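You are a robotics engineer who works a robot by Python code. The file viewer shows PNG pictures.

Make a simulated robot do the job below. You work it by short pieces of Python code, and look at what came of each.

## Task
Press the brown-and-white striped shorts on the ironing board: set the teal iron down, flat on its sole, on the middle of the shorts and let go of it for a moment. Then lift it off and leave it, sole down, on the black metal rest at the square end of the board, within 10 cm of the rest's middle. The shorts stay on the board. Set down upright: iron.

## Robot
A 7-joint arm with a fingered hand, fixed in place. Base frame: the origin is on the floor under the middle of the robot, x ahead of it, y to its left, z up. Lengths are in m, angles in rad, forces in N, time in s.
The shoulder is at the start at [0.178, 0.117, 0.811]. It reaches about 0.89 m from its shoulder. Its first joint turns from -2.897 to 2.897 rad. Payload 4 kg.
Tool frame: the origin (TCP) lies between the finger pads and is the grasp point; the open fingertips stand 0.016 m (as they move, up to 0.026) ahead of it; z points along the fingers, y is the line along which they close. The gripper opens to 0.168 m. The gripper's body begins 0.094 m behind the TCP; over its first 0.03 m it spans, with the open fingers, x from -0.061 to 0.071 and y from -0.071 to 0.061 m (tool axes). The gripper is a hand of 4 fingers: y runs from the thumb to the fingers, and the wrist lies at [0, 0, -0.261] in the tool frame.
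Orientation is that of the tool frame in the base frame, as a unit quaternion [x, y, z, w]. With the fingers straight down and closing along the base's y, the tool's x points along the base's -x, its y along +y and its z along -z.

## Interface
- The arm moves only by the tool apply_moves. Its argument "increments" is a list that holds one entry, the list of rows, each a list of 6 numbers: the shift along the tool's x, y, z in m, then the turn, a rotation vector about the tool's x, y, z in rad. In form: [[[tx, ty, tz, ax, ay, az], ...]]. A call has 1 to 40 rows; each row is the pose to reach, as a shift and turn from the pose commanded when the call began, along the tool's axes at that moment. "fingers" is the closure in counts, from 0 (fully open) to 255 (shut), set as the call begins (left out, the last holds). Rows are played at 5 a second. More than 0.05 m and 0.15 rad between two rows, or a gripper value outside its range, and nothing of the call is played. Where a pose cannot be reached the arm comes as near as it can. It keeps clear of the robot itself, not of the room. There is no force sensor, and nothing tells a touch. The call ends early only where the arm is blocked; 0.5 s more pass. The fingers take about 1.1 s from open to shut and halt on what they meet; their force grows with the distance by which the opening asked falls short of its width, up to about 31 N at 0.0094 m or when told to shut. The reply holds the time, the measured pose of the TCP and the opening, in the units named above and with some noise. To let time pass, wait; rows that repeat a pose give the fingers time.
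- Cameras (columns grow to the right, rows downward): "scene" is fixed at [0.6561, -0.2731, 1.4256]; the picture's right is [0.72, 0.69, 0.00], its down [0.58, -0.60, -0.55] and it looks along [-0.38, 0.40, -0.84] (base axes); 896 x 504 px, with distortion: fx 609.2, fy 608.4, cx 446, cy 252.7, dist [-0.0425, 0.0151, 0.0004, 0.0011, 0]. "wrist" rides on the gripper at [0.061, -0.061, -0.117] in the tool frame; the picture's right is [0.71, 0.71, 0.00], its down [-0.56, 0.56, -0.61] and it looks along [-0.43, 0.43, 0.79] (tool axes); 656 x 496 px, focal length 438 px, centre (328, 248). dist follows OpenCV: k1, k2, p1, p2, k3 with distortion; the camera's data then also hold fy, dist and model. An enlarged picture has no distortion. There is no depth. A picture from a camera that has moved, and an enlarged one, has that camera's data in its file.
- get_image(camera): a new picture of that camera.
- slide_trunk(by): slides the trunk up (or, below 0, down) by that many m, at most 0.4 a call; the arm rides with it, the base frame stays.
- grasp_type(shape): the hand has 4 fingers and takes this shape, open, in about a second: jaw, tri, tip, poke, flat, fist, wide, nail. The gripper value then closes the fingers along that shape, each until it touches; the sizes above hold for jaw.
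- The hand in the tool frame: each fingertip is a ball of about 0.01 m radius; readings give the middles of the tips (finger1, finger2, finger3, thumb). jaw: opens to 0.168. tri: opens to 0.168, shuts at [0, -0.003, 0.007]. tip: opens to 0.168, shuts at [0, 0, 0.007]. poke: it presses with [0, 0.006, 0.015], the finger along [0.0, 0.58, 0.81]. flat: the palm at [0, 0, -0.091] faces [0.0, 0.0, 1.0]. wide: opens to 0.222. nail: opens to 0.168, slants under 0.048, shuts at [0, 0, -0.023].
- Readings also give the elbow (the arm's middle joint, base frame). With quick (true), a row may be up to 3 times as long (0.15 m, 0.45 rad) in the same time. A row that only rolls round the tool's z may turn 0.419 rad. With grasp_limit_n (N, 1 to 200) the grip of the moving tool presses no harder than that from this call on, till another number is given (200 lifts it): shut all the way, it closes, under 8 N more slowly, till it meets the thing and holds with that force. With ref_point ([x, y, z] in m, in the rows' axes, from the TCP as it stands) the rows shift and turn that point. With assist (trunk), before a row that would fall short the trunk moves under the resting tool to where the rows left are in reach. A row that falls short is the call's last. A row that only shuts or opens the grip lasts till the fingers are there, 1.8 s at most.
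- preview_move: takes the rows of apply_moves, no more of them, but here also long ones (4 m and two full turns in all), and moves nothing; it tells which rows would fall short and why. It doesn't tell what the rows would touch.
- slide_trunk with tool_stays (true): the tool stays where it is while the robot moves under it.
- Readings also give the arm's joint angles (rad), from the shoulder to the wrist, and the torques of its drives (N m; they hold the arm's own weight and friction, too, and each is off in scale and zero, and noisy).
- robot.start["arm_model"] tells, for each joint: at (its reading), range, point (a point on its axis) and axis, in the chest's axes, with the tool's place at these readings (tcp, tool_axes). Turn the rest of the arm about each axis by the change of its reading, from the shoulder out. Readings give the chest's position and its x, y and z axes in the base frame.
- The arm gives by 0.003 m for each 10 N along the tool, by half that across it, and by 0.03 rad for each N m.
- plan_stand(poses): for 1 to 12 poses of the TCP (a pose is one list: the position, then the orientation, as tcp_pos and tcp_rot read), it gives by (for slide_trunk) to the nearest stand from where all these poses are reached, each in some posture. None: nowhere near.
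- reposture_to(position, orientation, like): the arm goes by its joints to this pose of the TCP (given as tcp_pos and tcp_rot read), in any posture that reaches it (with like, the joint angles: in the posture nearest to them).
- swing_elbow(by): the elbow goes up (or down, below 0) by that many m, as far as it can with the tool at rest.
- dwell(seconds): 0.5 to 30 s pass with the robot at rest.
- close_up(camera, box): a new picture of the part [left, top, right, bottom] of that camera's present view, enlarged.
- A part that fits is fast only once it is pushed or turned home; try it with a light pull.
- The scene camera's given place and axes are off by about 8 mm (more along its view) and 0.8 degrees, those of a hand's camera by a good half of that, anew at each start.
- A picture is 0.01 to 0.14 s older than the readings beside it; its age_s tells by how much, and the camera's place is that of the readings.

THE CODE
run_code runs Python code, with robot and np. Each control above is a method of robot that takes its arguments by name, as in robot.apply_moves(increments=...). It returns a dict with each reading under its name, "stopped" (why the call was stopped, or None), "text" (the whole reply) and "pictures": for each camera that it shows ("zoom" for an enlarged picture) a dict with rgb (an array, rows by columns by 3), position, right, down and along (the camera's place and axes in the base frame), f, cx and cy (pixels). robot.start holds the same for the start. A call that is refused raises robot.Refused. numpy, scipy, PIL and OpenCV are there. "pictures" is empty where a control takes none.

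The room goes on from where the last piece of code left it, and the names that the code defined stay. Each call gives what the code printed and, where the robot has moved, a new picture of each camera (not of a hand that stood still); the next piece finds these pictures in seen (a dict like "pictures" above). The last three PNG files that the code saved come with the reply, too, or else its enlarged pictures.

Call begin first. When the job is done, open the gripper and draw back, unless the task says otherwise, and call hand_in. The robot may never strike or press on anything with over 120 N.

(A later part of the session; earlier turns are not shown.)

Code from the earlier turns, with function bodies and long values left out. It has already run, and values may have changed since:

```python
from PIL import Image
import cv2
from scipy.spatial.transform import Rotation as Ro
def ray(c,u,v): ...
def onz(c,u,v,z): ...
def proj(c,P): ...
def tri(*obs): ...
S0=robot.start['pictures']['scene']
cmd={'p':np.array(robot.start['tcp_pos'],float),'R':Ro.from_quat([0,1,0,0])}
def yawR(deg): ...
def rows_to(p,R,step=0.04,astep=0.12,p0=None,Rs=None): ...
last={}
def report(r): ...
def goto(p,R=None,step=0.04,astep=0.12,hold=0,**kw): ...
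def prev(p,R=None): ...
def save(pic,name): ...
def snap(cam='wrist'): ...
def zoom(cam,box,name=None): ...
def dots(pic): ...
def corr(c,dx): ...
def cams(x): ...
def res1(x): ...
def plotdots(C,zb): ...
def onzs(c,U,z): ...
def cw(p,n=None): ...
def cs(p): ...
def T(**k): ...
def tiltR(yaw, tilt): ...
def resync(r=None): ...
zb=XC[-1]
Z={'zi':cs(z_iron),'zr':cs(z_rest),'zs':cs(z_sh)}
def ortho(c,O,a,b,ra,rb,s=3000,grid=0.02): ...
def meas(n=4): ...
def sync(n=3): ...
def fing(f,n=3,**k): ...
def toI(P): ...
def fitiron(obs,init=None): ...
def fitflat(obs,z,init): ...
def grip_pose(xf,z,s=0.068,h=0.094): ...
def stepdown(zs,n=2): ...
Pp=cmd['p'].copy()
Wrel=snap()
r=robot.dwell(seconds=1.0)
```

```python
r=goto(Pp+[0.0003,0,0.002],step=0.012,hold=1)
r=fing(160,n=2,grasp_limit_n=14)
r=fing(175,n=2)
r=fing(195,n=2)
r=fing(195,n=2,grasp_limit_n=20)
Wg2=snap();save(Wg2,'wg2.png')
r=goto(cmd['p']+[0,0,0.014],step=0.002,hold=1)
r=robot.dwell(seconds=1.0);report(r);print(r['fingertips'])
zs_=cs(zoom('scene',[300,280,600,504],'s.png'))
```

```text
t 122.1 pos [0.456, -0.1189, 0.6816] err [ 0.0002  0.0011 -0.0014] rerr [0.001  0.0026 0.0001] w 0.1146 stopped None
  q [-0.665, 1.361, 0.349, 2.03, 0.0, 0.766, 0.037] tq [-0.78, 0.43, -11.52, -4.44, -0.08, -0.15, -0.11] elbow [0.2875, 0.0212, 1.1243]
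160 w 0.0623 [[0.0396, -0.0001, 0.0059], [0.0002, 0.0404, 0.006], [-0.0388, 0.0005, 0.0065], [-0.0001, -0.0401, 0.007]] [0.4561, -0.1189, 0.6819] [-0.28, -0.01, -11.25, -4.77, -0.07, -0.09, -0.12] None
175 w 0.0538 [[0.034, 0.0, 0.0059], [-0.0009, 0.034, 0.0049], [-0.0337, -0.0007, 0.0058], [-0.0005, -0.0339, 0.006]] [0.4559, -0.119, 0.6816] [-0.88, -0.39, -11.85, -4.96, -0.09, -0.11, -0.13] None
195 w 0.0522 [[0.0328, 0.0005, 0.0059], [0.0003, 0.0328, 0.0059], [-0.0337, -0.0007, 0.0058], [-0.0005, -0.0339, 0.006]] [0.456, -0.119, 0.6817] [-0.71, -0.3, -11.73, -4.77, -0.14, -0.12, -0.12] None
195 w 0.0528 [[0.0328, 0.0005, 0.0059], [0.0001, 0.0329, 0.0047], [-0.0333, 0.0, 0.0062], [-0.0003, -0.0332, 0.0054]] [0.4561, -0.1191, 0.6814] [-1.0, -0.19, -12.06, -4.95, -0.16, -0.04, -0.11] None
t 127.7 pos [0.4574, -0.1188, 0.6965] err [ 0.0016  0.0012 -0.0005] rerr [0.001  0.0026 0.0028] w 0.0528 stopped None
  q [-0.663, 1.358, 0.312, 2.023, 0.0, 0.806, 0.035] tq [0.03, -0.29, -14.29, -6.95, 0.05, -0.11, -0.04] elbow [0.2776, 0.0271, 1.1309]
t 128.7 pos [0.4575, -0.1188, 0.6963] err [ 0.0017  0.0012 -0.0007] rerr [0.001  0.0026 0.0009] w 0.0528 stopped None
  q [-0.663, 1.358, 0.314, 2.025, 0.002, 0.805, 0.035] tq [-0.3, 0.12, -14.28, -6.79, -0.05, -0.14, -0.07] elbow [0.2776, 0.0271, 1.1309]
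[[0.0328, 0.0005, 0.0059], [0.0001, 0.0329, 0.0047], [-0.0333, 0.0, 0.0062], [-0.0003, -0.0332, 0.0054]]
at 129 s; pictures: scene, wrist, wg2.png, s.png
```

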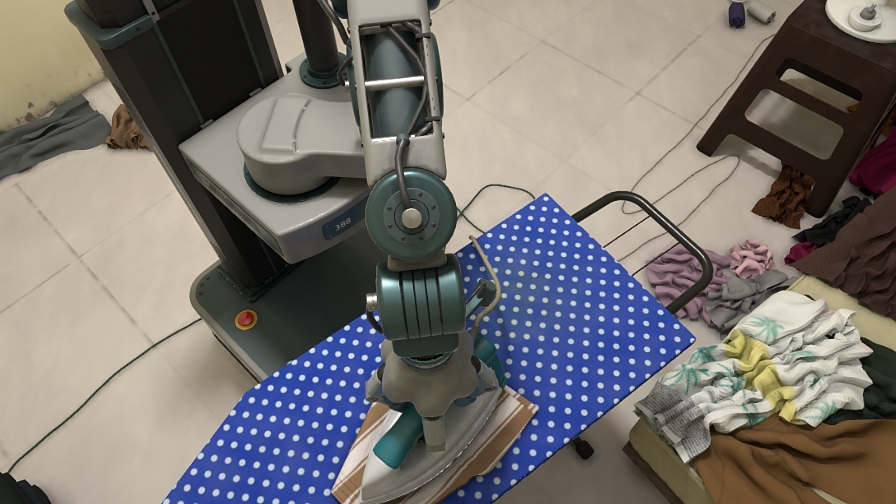

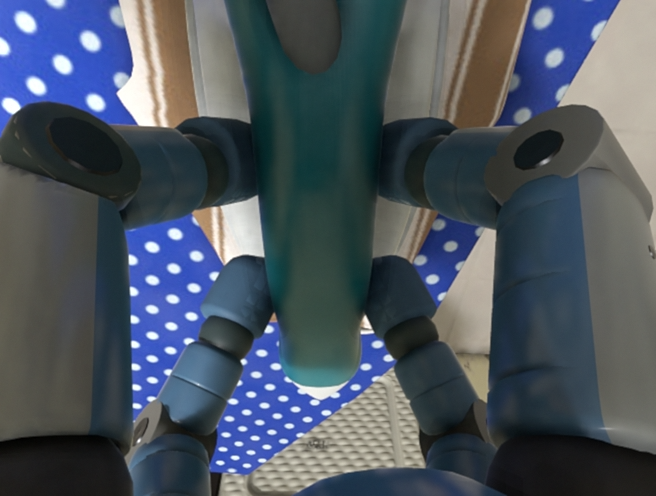

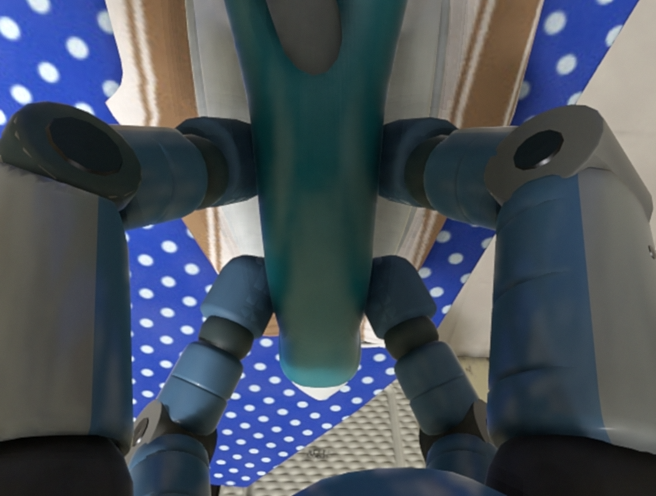

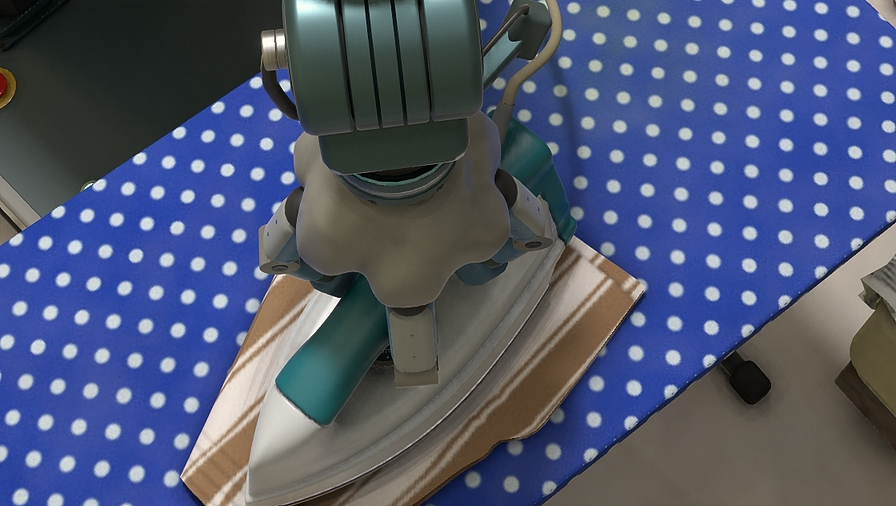

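```python
p=cmd['p'].copy();p[2]=0.735
r=goto(p,step=0.006)
r=goto([0.46,0.07,0.735],yawR(-85),step=0.008,astep=0.05)
r=goto([0.46,0.22,0.735],yawR(-45),step=0.008,astep=0.05,hold=1)
print(r['fingertips'])
edge=np.array([toI(onz(Z['V10z'],u,v,zb+0.003)) for u,v in [(141,212),(170,195),(200,180),(250,161),(300,148),(350,141),(400,138),(450,138),(519,141)]])
print(edge)
print('heel',toI(T(V10z=(592,170),V3z=(556,211),zi=(254,246))[0]),T(V10z=(592,170),V3z=(556,211),zi=(254,246))[1])
cL=T(V3z=(299,409),V6z=(2,42),V7z=(14,312),zi=(461,109));cR=T(V1z=(52,355),V2z=(226,420),V7z=(614,322),V8z=(125,476));print(cL,cR)
```

```text
t 130.4 pos [0.4564, -0.1189, 0.7351] err [0.0006 0.0011 0.0001] rerr [0.     0.     0.0009] w 0.0528 stopped None
  q [-0.653, 1.346, 0.223, 1.991, 0.003, 0.927, 0.035] tq [-0.67, -0.54, -13.92, -7.63, -0.07, -0.11, 0.02] elbow [0.2642, 0.0408, 1.1372]
t 135.7 pos [0.4598, 0.0711, 0.7343] err [-0.0002  0.0011 -0.0007] rerr [ 0.     0.    -0.001] w 0.0526 stopped None
  q [-1.0, 1.218, 0.134, 2.11, 0.0, 0.897, -0.305] tq [0.17, -0.69, -11.87, -7.32, 0.0, 0.04, -0.05] elbow [0.2186, 0.1254, 1.1452]
t 140.0 pos [0.4605, 0.2207, 0.7345] err [ 0.0005  0.0007 -0.0005] rerr [ 0.0018 -0.0008  0.0014] w 0.0526 stopped None
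  q [-1.127, 0.92, 0.197, 2.025, -0.007, 0.918, -0.574] tq [-0.06, 0.17, -13.34, -6.81, -0.19, -0.08, -0.07] elbow [0.2153, 0.1668, 1.1434]
[[0.0328, 0.0005, 0.0059], [0.0001, 0.0329, 0.0047], [-0.0327, 0.0002, 0.0049], [-0.0003, -0.0332, 0.0054]]
[[ 0.2112 -0.0014  0.003 ]
 [ 0.19   -0.0167  0.003 ]
 [ 0.17   -0.0292  0.003 ]
 [ 0.1398 -0.0436  0.003 ]
 [ 0.1121 -0.0524  0.003 ]
 [ 0.0859 -0.0561  0.003 ]
 [ 0.0602 -0.0567  0.003 ]
 [ 0.0347 -0.055   0.003 ]
 [-0.0009 -0.0503  0.003 ]]
heel [-0.0337 -0.0428  0.0157] [4.1 3.6 1.3]
(array([0.3153, 0.3076, 0.5781]), array([0.9, 1.1, 0.2, 0.3])) (array([0.6529, 0.2401, 0.5781]), array([0.6, 1.2, 0.8, 1.2]))
at 140 s; pictures: scene, wrist
```

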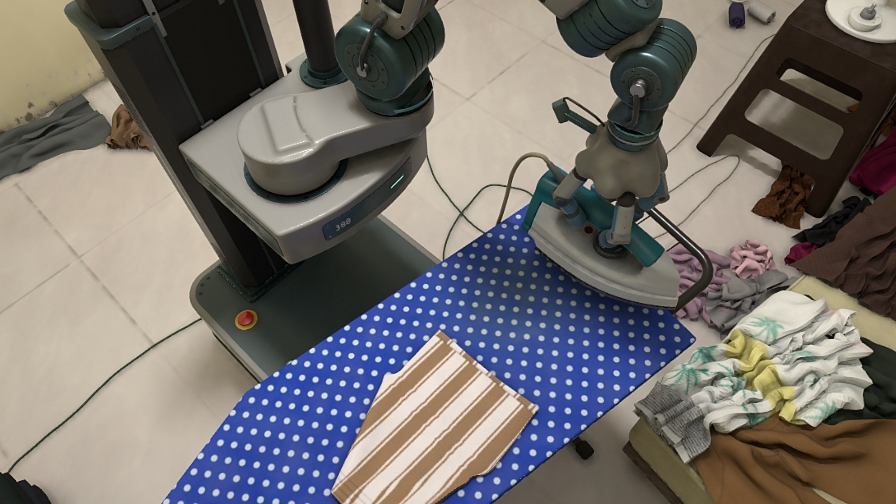

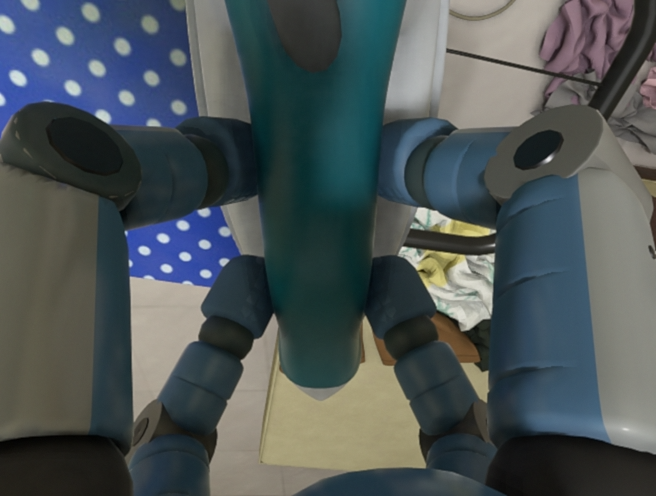

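```python
from scipy.spatial import ConvexHull
RO=(cL[0]+cR[0])/2; uu=cR[0]-cL[0];uu[2]=0;uu/=np.linalg.norm(uu);vv=np.array([-uu[1],uu[0],0]);RO[2]=0.549
ua=np.degrees(np.arctan2(uu[1],uu[0]));print(RO,ua)
ims=[ortho(Z[n],RO,uu,vv,(-0.18,0.16),(-0.02,0.18),s=1800) for n in ('V8','V7z','V1z','zr')]
hw=0.1115;dv=0.1415;rc=0.04
t=np.linspace(0,np.pi/2,30)
tube=np.r_[np.c_[np.full(100,-hw),np.linspace(0,dv-rc,100)],np.c_[-hw+rc-rc*np.cos(t),dv-rc+rc*np.sin(t)],np.c_[np.linspace(-hw+rc,hw-rc,140),np.full(140,dv)],np.c_[hw-rc+rc*np.sin(t),dv-rc+rc*np.cos(t)],np.c_[np.full(100,hw),np.linspace(dv-rc,0,100)]]
half=np.c_[edge[:,0],np.abs(edge[:,1])];sole=np.r_[half*[1,-1],half[::-1]]
body=np.r_[sole,[[-0.045,0.05],[-0.045,-0.05]]]*[1,1.04]
def place(P,c,phi):
    a=np.radians(phi);Rm=np.array([[np.cos(a),-np.sin(a)],[np.sin(a),np.cos(a)]]);return (P-[0.068,0])@Rm.T+c
def inside(H,P): return -(P@H.equations[:,:2].T+H.equations[:,2]).max(1)
def score(c,phi):
    H=ConvexHull(place(sole,c,phi));sup=tube[inside(H,tube)>0.003]
    if len(sup)<4: return -1
    try: H2=ConvexHull(sup)
    except Exception: return -1
    return inside(H2,place(np.array([[0.06,0],[0.085,0]]),c,phi)).min()
res=[]
for phi in range(-10,61,5):
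    for cu in np.arange(-0.07,0.02,0.005):
        for cv in np.arange(0.06,0.125,0.005):
            c=np.array([cu,cv]);cl=place(body,c,phi)[:,1].min()
            if cl<0.008: continue
            ctr=place(np.array([[0.08,0]]),c,phi)[0]
            res.append((phi,cu,cv,score(c,phi),cl,np.hypot(ctr[0],ctr[1]-0.07)))
res=np.array(res)
for dmax in (0.03,0.04,0.045,0.05,0.055,0.06,0.07):
    q=res[res[:,5]<dmax];print(dmax,q[np.argsort(-q[:,3])[:2]])
for im in ims:
    for P in tube[::4]: cv2.circle(im,(int((P[0]+0.18)*1800),int((0.18-P[1])*1800)),1,(255,0,0),-1)
Image.fromarray(np.vstack([np.hstack(ims[:2]),np.hstack(ims[2:])])).save('rest.png')
```

```text
[0.4841 0.2739 0.549 ] -11.298923734374755
0.03 [[-10.      -0.005    0.1     -0.0164   0.0387   0.0287]
 [-10.       0.005    0.095   -0.017    0.0337   0.0284]]
0.04 [[-10.       0.       0.11    -0.0086   0.0487   0.0397]
 [-10.       0.01     0.105   -0.0093   0.0437   0.0395]]
0.045 [[-10.       0.       0.115   -0.0052   0.0537   0.0445]
 [-10.       0.01     0.11    -0.0061   0.0487   0.0437]]
0.05 [[ 5.     -0.05    0.1     0.0018  0.0383  0.0491]
 [15.     -0.055   0.09    0.0008  0.0105  0.0492]]
0.055 [[15.     -0.055   0.1     0.0118  0.0205  0.0546]
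 [10.     -0.055   0.1     0.0118  0.0292  0.0538]]
0.06 [[15.     -0.06    0.1     0.0221  0.0205  0.0586]
 [20.     -0.06    0.1     0.0192  0.0125  0.0595]]
0.07 [[20.     -0.07    0.1     0.0297  0.0125  0.0679]
 [15.     -0.07    0.105   0.0291  0.0255  0.0697]]
at 140 s; pictures: rest.png
```

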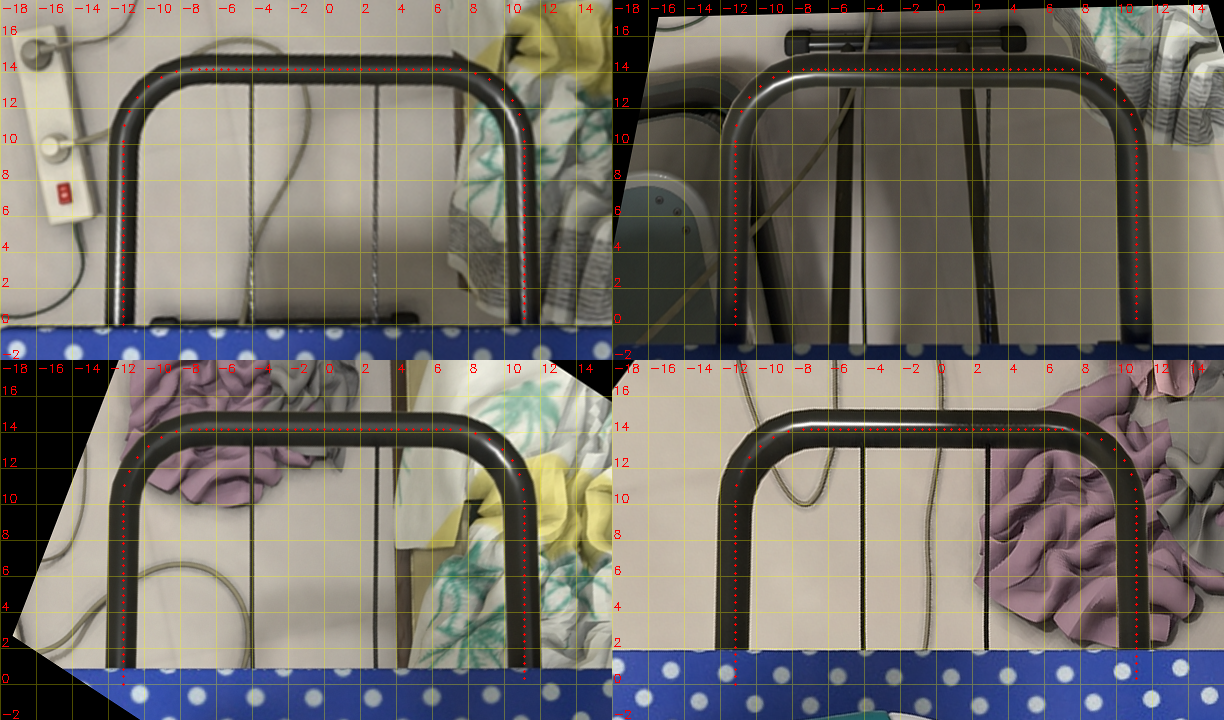

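```python
def restP(u,v,z): 
    p=RO+uu*u+vv*v;p[2]=z;return p
Rr=yawR(ua-45)
Pt=restP(-0.010,0.0675,0.735);print(Pt)
prev(restP(-0.010,0.0675,0.64),Rr)
r=goto(Pt,Rr,step=0.008,astep=0.05)
r=goto(restP(-0.010,0.0675,0.695),Rr,step=0.005,hold=2)
pm,Rm,tqL,r=meas(4);print(pm,tqL);last.update(r)
w=cw(snap());zs_=cs(zoom('scene',[540,150,760,330],'s.png'))
```

```text
[0.4875 0.342  0.735 ]
every row is in reach
fingertips at the last pose, as now bent (base frame): [[0.47, 0.37, 0.634], [0.516, 0.361, 0.635], [0.507, 0.315, 0.635], [0.461, 0.324, 0.635]]
t 143.6 pos [0.4888, 0.3434, 0.7357] err [0.0013 0.0014 0.0007] rerr [ 0.0009  0.0018 -0.0001] w 0.0528 stopped None
  q [-1.168, 0.688, 0.447, 1.663, -0.003, 1.031, -0.105] tq [-0.73, -0.37, -17.07, -7.29, -0.01, -0.1, -0.14] elbow [0.2527, 0.2186, 1.1109]
t 146.1 pos [0.4892, 0.3428, 0.694] err [ 0.0017  0.0008 -0.001 ] rerr [0.0009 0.0018 0.0016] w 0.0521 stopped None
  q [-1.215, 0.75, 0.532, 1.681, -0.003, 0.929, -0.122] tq [-0.21, -0.07, -17.64, -7.12, -0.07, -0.04, -0.09] elbow [0.2662, 0.2289, 1.0972]
[0.4892 0.3428 0.694 ] [ -0.27    -0.1575 -17.635   -7.2025  -0.0775  -0.035   -0.1025]
at 149 s; pictures: scene, wrist, s.png
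```

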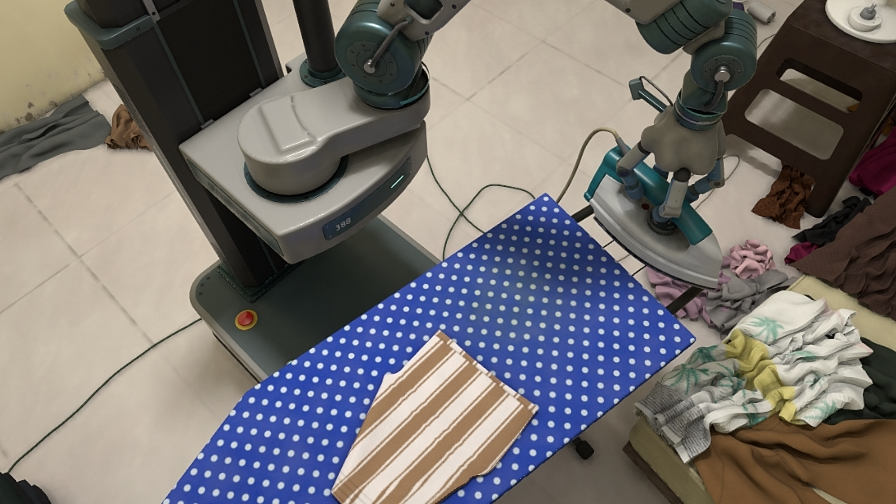

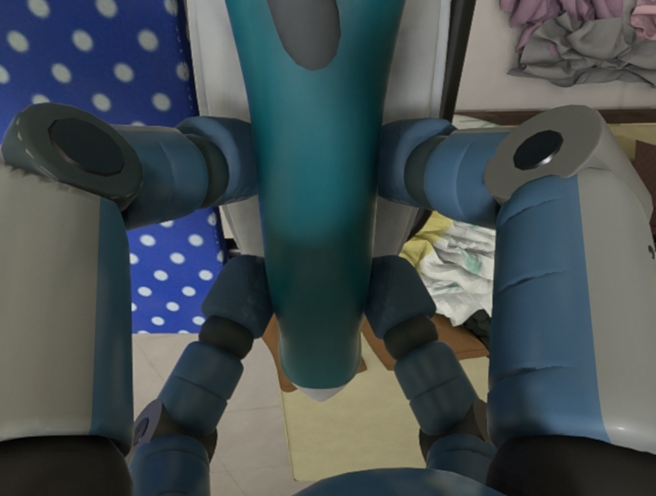

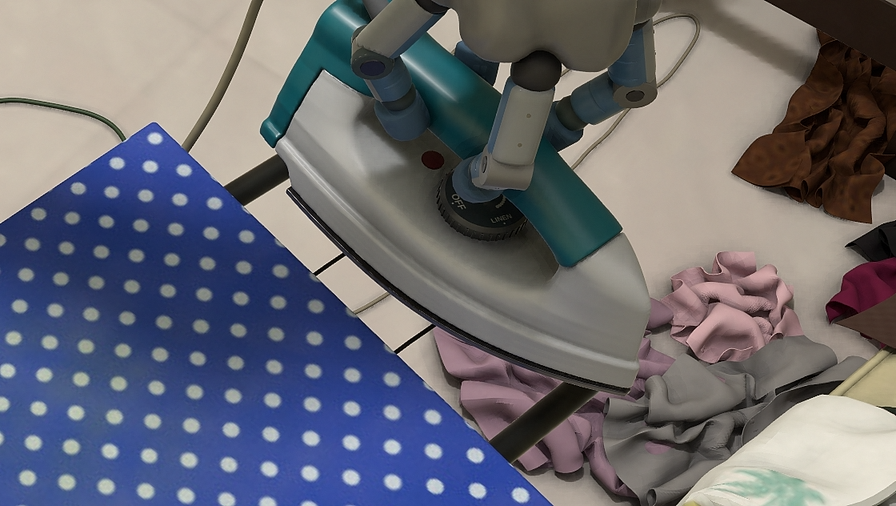

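```python
obs=[(zs_,'tip',(629,391)),(zs_,'rearR',(289,188)),(zs_,'tealR',(324,70)),(zs_,'lamp',(432,160)),(w,'nose',(321,402)),(w,'cordbase',(313,70))]
xi=fitiron(obs,np.r_[restP(-0.078,0.0675,0.597),0,0,np.radians(ua)])
def inrest(P): 
    P=np.atleast_2d(P);return np.c_[(P-RO)@uu,(P-RO)@vv,P[:,2]]
Rn=Ro.from_rotvec(xi[3:])
print(inrest(xi[:3]+Rn.apply([[0,0,0],[0.212,0,0],[0.06,0.057,0],[0.06,-0.057,0]])))
print('tcp in iron',Rn.inv().apply(pm-xi[:3]))
r=goto(restP(-0.011,0.0665,0.664),Rr,step=0.003,hold=2)
pm,Rm,tqL,r=meas(4);print(pm,inrest(pm),tqL);last.update(r)
w=cw(snap());zs_=cs(zoom('scene',[540,150,760,330],'s.png'))
```

```text
res [ 2.8  0.1 -1.6  2.  -1.7 -2.3  0.9 -0.9 -2.1 -2.   0.5  0.4] origin [0.4245 0.3537 0.5971] yaw,pitch(+ nose down),roll [-10.7688  -2.0618  -0.6744]
[[-0.0741  0.0667  0.5971]
 [ 0.1378  0.0686  0.6047]
 [-0.0146  0.1242  0.5986]
 [-0.0136  0.0102  0.5999]]
tcp in iron [0.069  0.0002 0.0945]
t 152.0 pos [0.4886, 0.3429, 0.6629] err [ 0.0023  0.0017 -0.0011] rerr [0.0009 0.0018 0.0016] w 0.0521 stopped None
  q [-1.215, 0.749, 0.593, 1.705, -0.003, 0.843, -0.12] tq [-0.22, -0.06, -18.02, -6.8, -0.09, -0.03, -0.11] elbow [0.2772, 0.2331, 1.0888]
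[0.4886 0.3429 0.6629] [[-0.0091  0.0686  0.6629]] [ -0.2625  -0.0775 -17.8825  -6.85    -0.0875  -0.0325  -0.105 ]
at 155 s; pictures: scene, wrist, s.png
```

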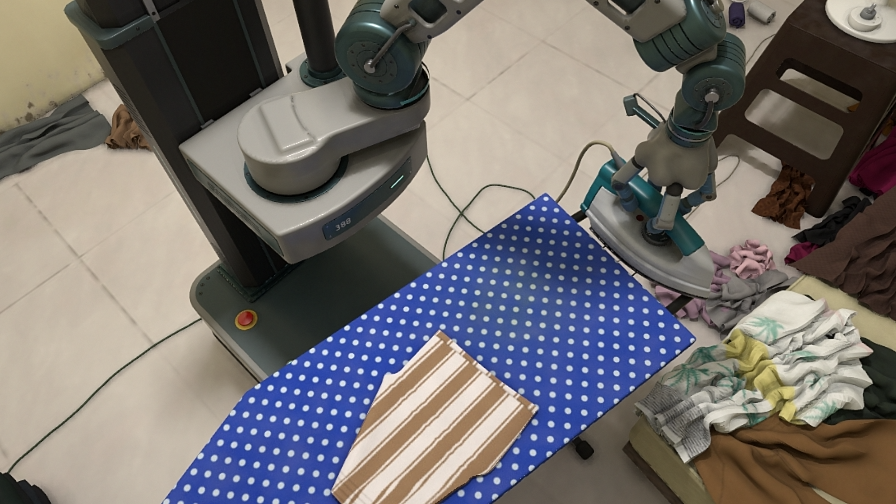

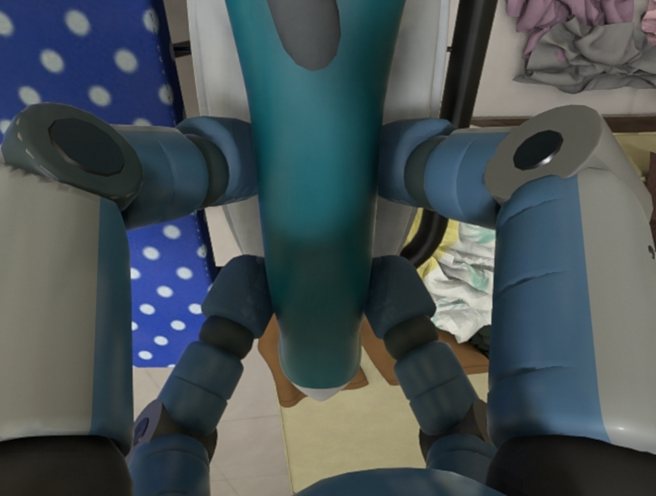

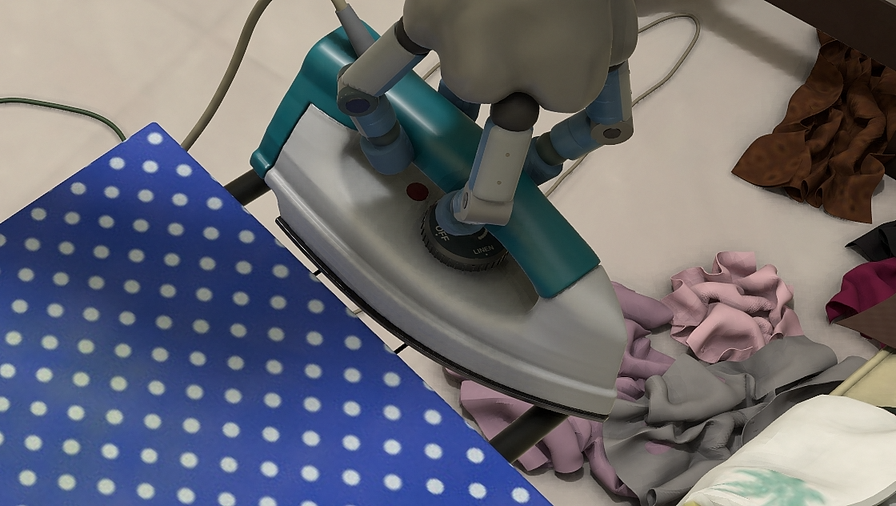

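```python
for z in (0.659,0.657,0.655,0.653,0.651,0.649):
    stepdown([z])
    if last['joint torques'][2]>-15.8: break
w=cw(snap());zs_=cs(zoom('scene',[540,150,760,330],'s.png'))
```

```text
0.659 [0.4871 0.341  0.6598] [ -0.21  -0.03 -17.85  -6.78  -0.06  -0.05  -0.1 ] 0.0521 None
0.657 [0.488  0.3411 0.6567] [ -0.28  -0.12 -17.94  -6.76  -0.08  -0.02  -0.11] 0.0521 None
0.655 [0.4872 0.3414 0.6552] [ -0.29  -0.06 -17.93  -6.65  -0.08  -0.04  -0.11] 0.0521 None
0.653 [0.4883 0.3418 0.6539] [ -0.26  -0.1  -17.7   -6.5   -0.07   0.    -0.1 ] 0.0521 None
0.651 [0.487  0.3415 0.652 ] [  0.16   0.04 -17.23  -6.4   -0.04  -0.12  -0.13] 0.0521 None
0.649 [0.4875 0.3423 0.6495] [  0.24   0.2  -16.34  -5.99  -0.08  -0.04  -0.13] 0.0521 None
at 169 s; pictures: scene, wrist, s.png
```

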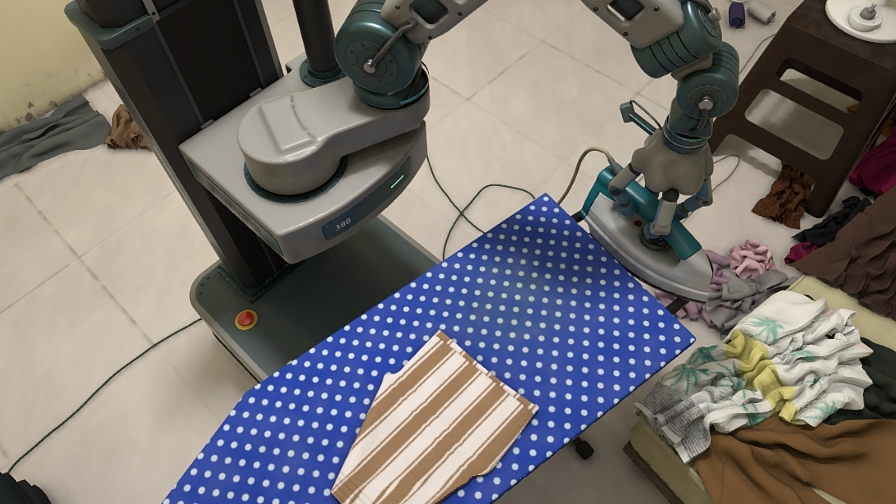

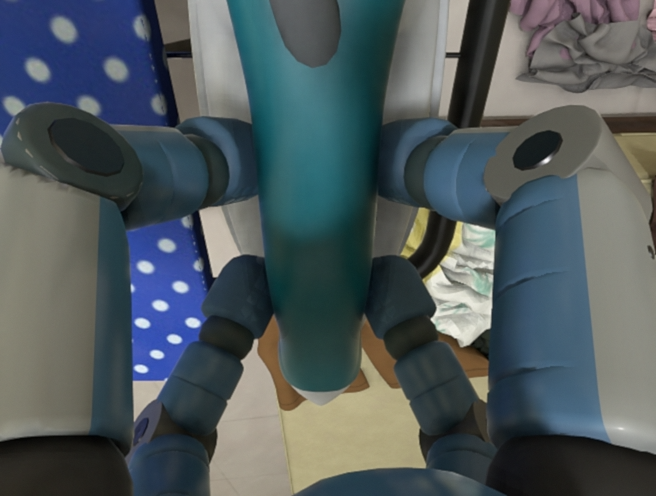

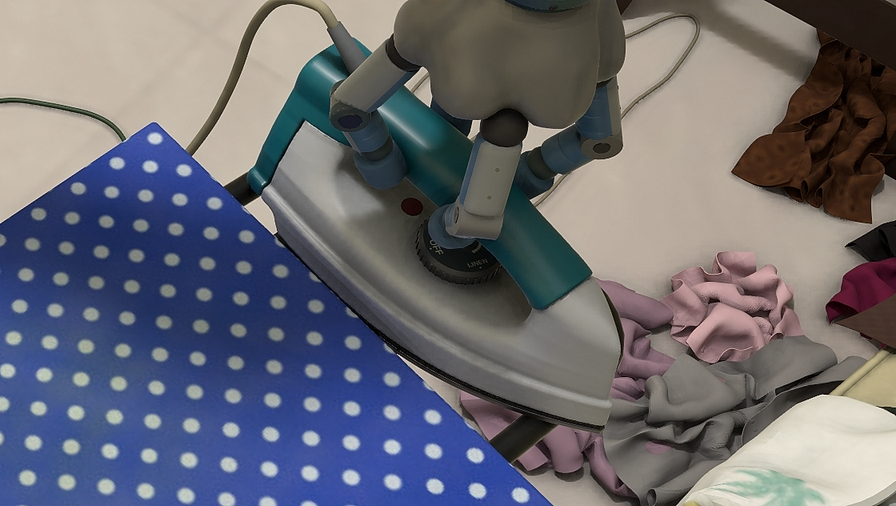

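```python
for z in (0.6475,0.646,0.6445):
    stepdown([z],n=3)
    if last['joint torques'][2]>-14.6: break
print(last['fingertips'])
w=cw(snap());zs_=cs(zoom('scene',[540,150,760,330],'s.png'))
```

```text
0.6475 [0.4874 0.3423 0.6493] [  0.11   0.37 -13.76  -3.66   0.12   0.76  -0.13] 0.0522 None
[[0.0328, 0.0005, 0.0059], [0.0001, 0.0329, 0.0047], [-0.0327, 0.0002, 0.0049], [-0.0002, -0.033, 0.0063]]
at 172 s; pictures: scene, wrist, s.png
```

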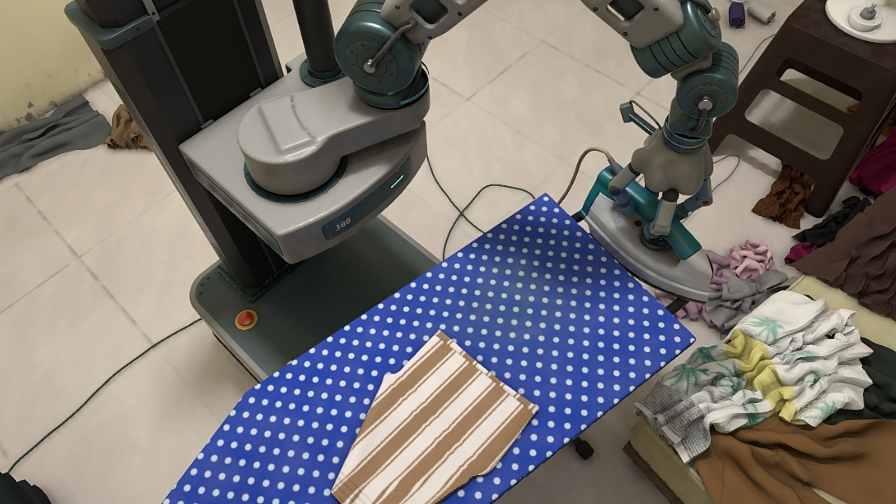

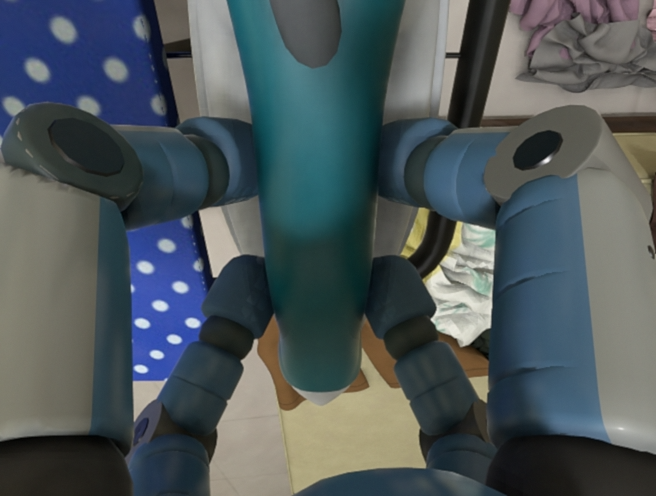

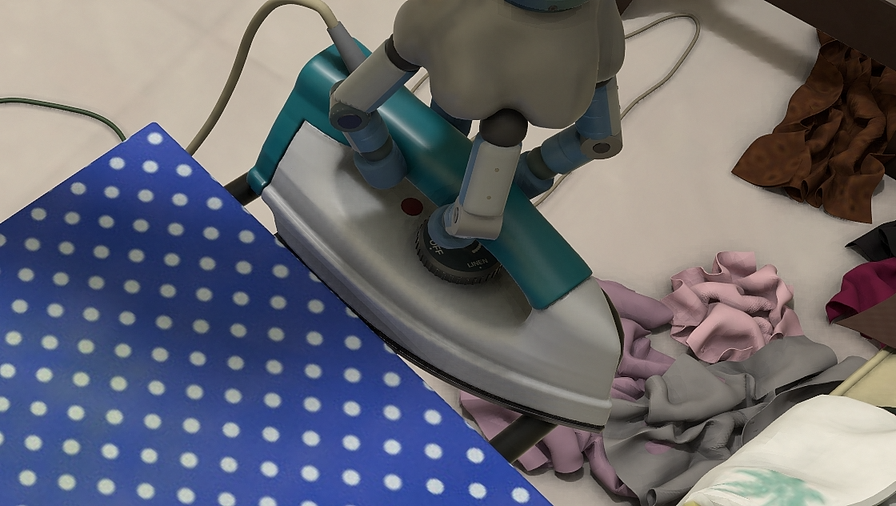

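```python
r=fing(195,n=3,grasp_limit_n=6)
r=fing(165,n=3)
r=robot.dwell(seconds=1.5);report(r)
w=cw(snap());zs_=cs(zoom('scene',[540,150,760,330],'s.png'))
```

```text
195 w 0.0521 [[0.0333, 0.0006, 0.006], [-0.0006, 0.0336, 0.0057], [-0.033, 0.0001, 0.0064], [0.0001, -0.034, 0.0063]] [0.4873, 0.342, 0.6495] [-0.08, -0.39, -13.63, -4.45, -0.3, 0.37, -0.16] None
165 w 0.0593 [[0.0398, -0.0002, 0.0069], [0.0009, 0.0393, 0.007], [-0.0381, 0.0002, 0.0063], [0.0, -0.0393, 0.0061]] [0.4865, 0.3411, 0.6475] [-0.28, -0.1, -14.61, -4.85, 0.0, -0.08, -0.09] None
t 175.8 pos [0.4865, 0.3411, 0.6475] err [ 0.0002 -0.0001  0.    ] rerr [ 0.0036  0.0026 -0.0001] w 0.0591 stopped None
  q [-1.21, 0.745, 0.627, 1.716, -0.005, 0.799, -0.12] tq [-0.11, -0.06, -14.49, -4.89, -0.06, -0.08, -0.1] elbow [0.2804, 0.2403, 1.0811]
at 176 s; pictures: scene, wrist, s.png
```

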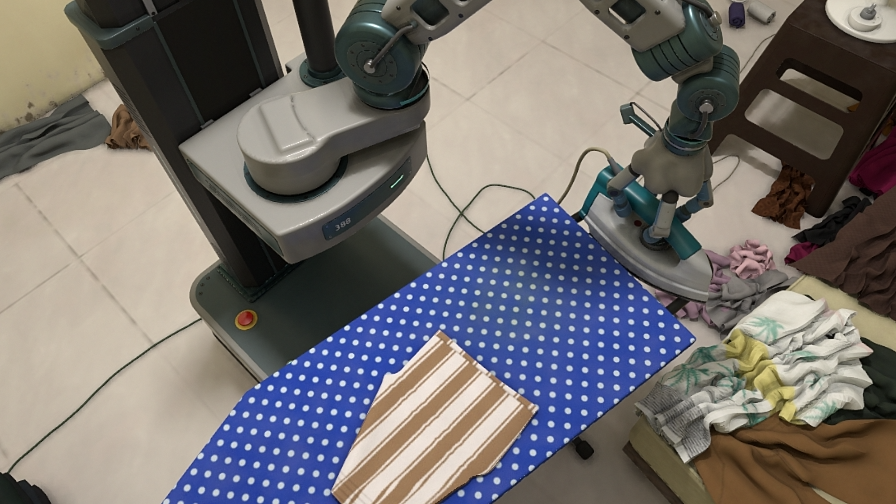

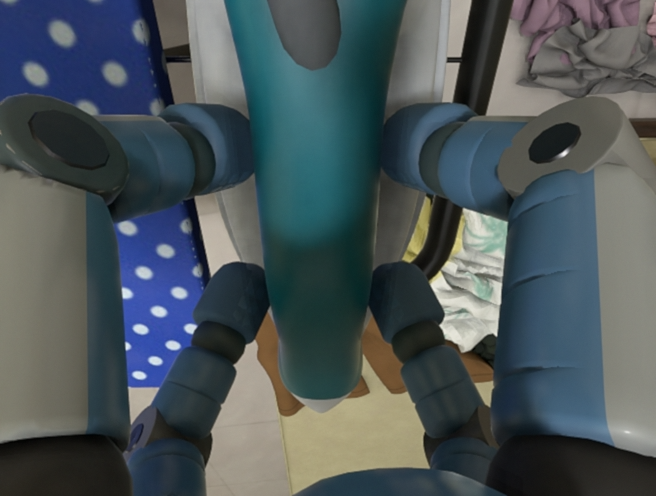

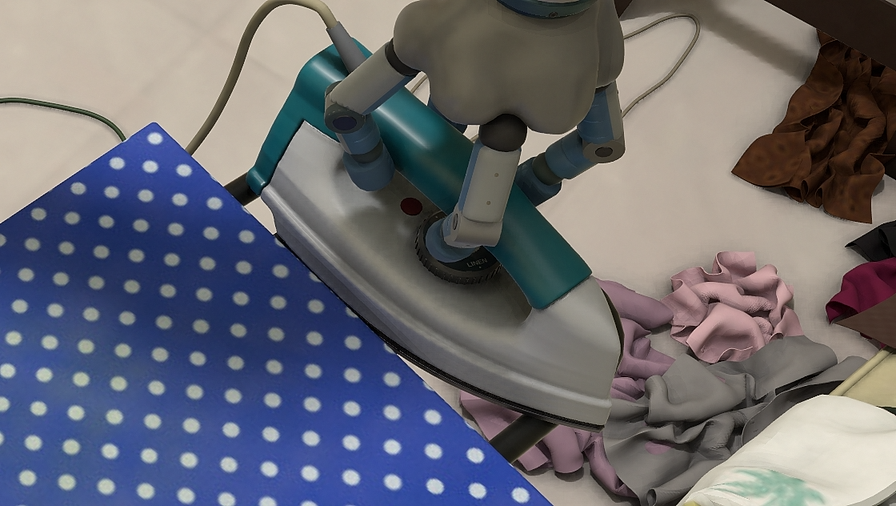

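```python
r=fing(90,n=3)
p=cmd['p'].copy();p[2]=0.76
r=goto(p,step=0.012)
r=fing(0,n=3,grasp_limit_n=200)
p[2]=0.85
r=goto(p,step=0.03)
r=goto([0.47,0.17,0.86],yawR(20),step=0.03)
r=robot.dwell(seconds=4.0);report(r)
wz=cw(zoom('wrist',[140,60,540,360],'w.png'));zs_=cs(zoom('scene',[540,150,760,330],'s.png'))
```

```text
90 w 0.1078 [[0.0629, 0.0005, 0.0081], [0.0005, 0.0641, 0.0069], [-0.0637, -0.0005, 0.0067], [0.0003, -0.063, 0.0054]] [0.4865, 0.3411, 0.6475] [-0.29, 0.0, -14.65, -4.85, -0.05, -0.08, -0.1] None
t 179.4 pos [0.4878, 0.3404, 0.7598] err [ 0.0015 -0.0008 -0.0002] rerr [ 0.0037  0.0026 -0.0011] w 0.1079 stopped None
  q [-1.169, 0.695, 0.403, 1.635, -0.007, 1.103, -0.108] tq [-0.75, -0.63, -13.6, -6.03, -0.14, 0.01, -0.07] elbow [0.2481, 0.2163, 1.1183]
0 w 0.167 [[0.0942, 0.0, 0.0063], [-0.0008, 0.0932, 0.0066], [-0.0942, -0.0002, 0.0065], [-0.0001, -0.0935, 0.0057]] [0.4874, 0.3408, 0.7597] [-0.33, -0.07, -13.21, -5.84, -0.05, -0.08, -0.1] None
t 181.9 pos [0.4885, 0.3423, 0.8491] err [ 0.0022  0.0011 -0.0009] rerr [ 0.0037  0.0026 -0.0011] w 0.167 stopped None
  q [-1.15, 0.67, 0.332, 1.421, -0.017, 1.389, -0.091] tq [-0.08, -0.54, -12.62, -6.27, -0.12, -0.08, -0.09] elbow [0.2308, 0.2079, 1.1264]
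t 184.7 pos [0.4717, 0.1704, 0.8599] err [ 0.0017  0.0004 -0.0001] rerr [0.0016 0.0023 0.0006] w 0.167 stopped None
  q [-0.876, 0.742, -0.056, 1.871, -0.005, 1.328, -1.78] tq [-0.78, -0.26, -7.93, -5.84, 0.03, -0.16, -0.14] elbow [0.186, 0.1281, 1.1549]
t 188.7 pos [0.4714, 0.1706, 0.8601] err [0.0014 0.0006 0.0001] rerr [-0.0023  0.0016 -0.0033] w 0.167 stopped None
  q [-0.878, 0.74, -0.056, 1.869, 0.002, 1.328, -1.78] tq [-0.16, -0.15, -7.85, -6.02, 0.0, -0.09, -0.11] elbow [0.1898, 0.1309, 1.1489]
at 189 s; pictures: scene, wrist, w.png, s.png
```

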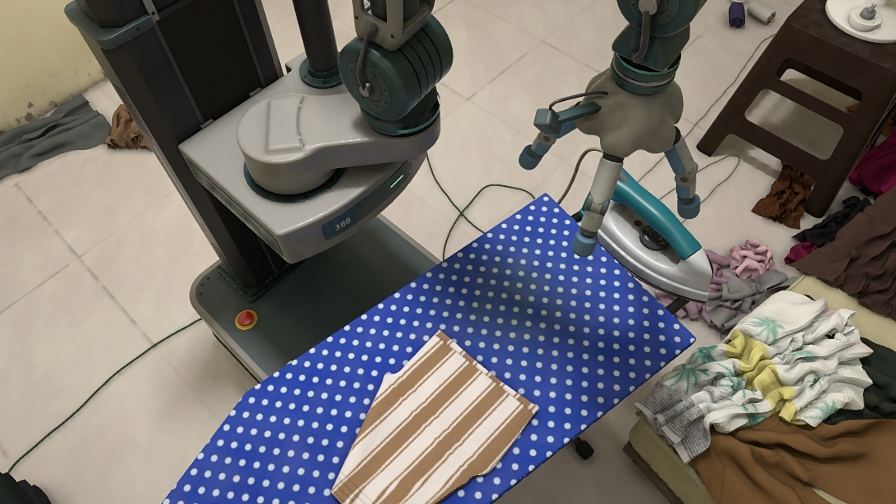

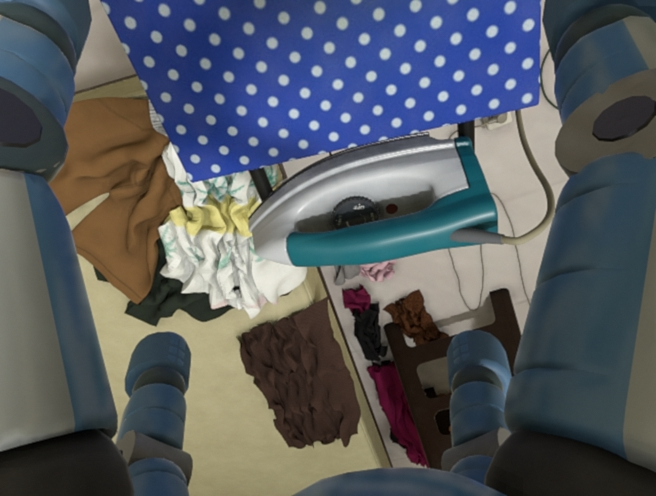

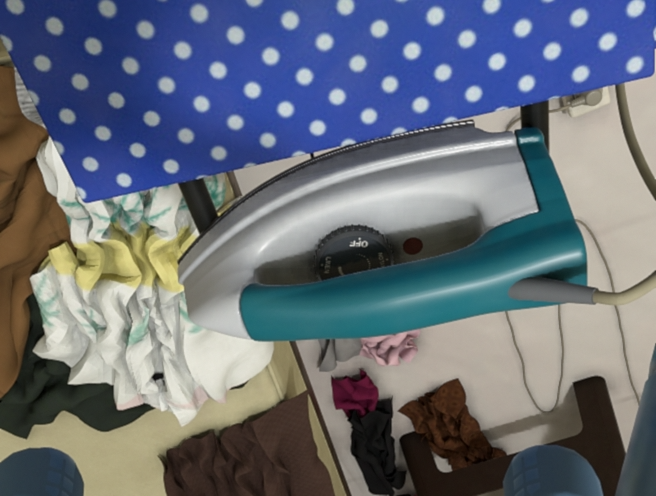

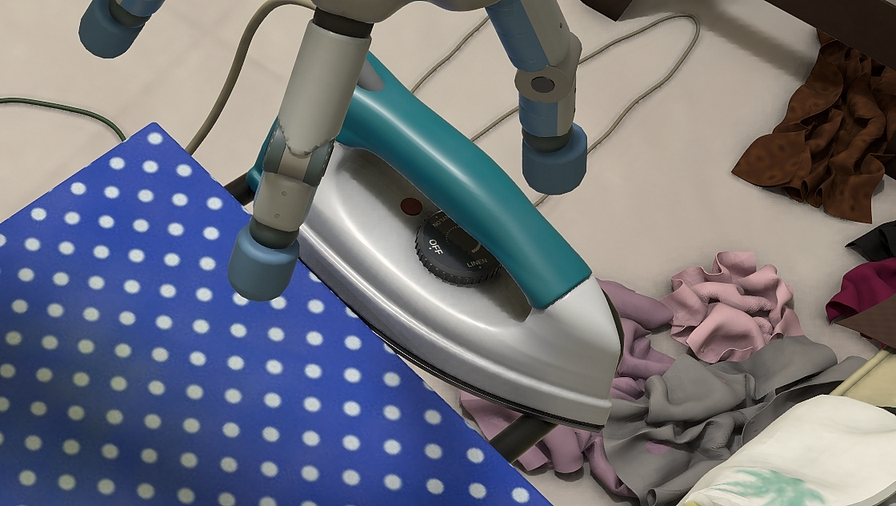

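```python
obs=[(zs_,'tip',(602,430)),(zs_,'lamp',(411,207)),(wz,'lamp',(412,246)),(wz,'nose',(189,319)),(wz,'cordbase',(510,289)),(wz,'rearR',(472,123)),(wz,'tealR',(538,211)),(wz,'cordend',(594,295))]
xi=fitiron(obs,np.r_[restP(-0.078,0.0675,0.55),0,0,np.radians(ua)])
Rn=Ro.from_rotvec(xi[3:]);print('sole rear, middle, tip in rest frame',inrest(xi[:3]+Rn.apply([[0,0,0],[0.085,0,0],[0.212,0,0]])),'rest middle (0,0.071)')
r=goto([0.44,0.04,0.92],yawR(0),step=0.03)
r=robot.dwell(seconds=2.0)
zf=zoom('scene',[540,150,760,330],'s.png')
Sf=snap('scene');a=S0['rgb'][320:504,320:550];b=Sf['rgb'][320:504,320:550]
Image.fromarray(cv2.resize(np.hstack([a,b]),None,fx=2,fy=2)).save('cmp.png')
```

```text
res [ 0.8 -0.7 -0.5  1.   0.6  0.3  0.3 -2.1 -0.7  3.9 -1.1 -0.3  0.2 -0.6
  1.  -1.4] origin [0.4246 0.3561 0.5447] yaw,pitch(+ nose down),roll [-11.099   -3.6704  -0.0475]
sole rear, middle, tip in rest frame [[-0.0744  0.069   0.5447]
 [ 0.0104  0.0693  0.5501]
 [ 0.1371  0.0697  0.5583]] rest middle (0,0.071)
t 190.1 pos [0.4404, 0.0409, 0.9196] err [ 0.0004  0.0009 -0.0004] rerr [ 0.002  0.004 -0.006] w 0.167 stopped None
  q [-0.653, 0.904, -0.253, 1.857, -0.038, 1.543, -1.778] tq [-0.68, -0.23, -4.94, -6.48, -0.07, -0.04, -0.1] elbow [0.1624, 0.1085, 1.1555]
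at 192 s; pictures: scene, wrist, s.png, cmp.png
```

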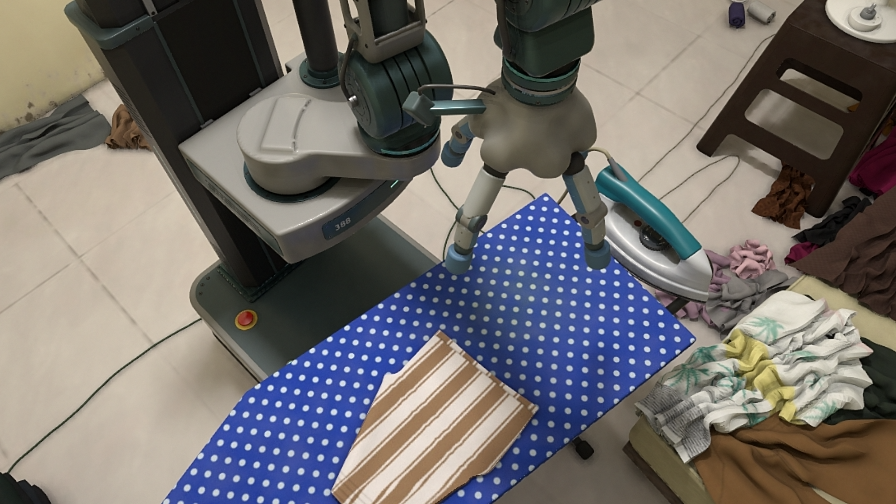

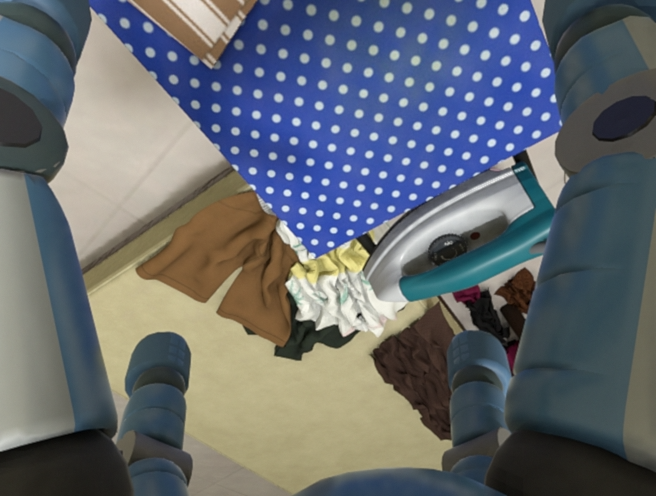

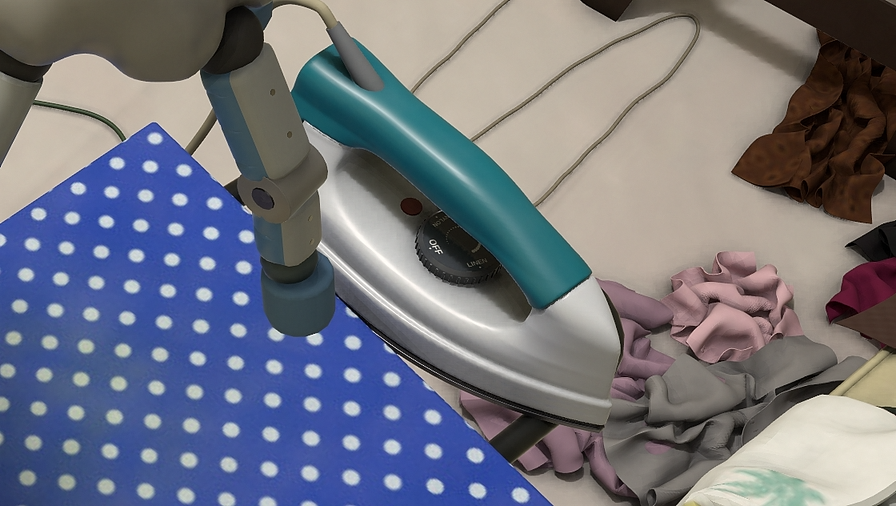

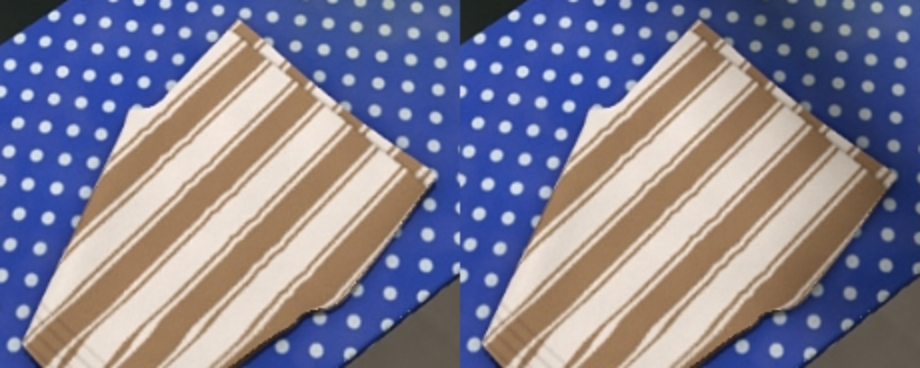

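Request:
hand_in()

```text
Handed in.
```

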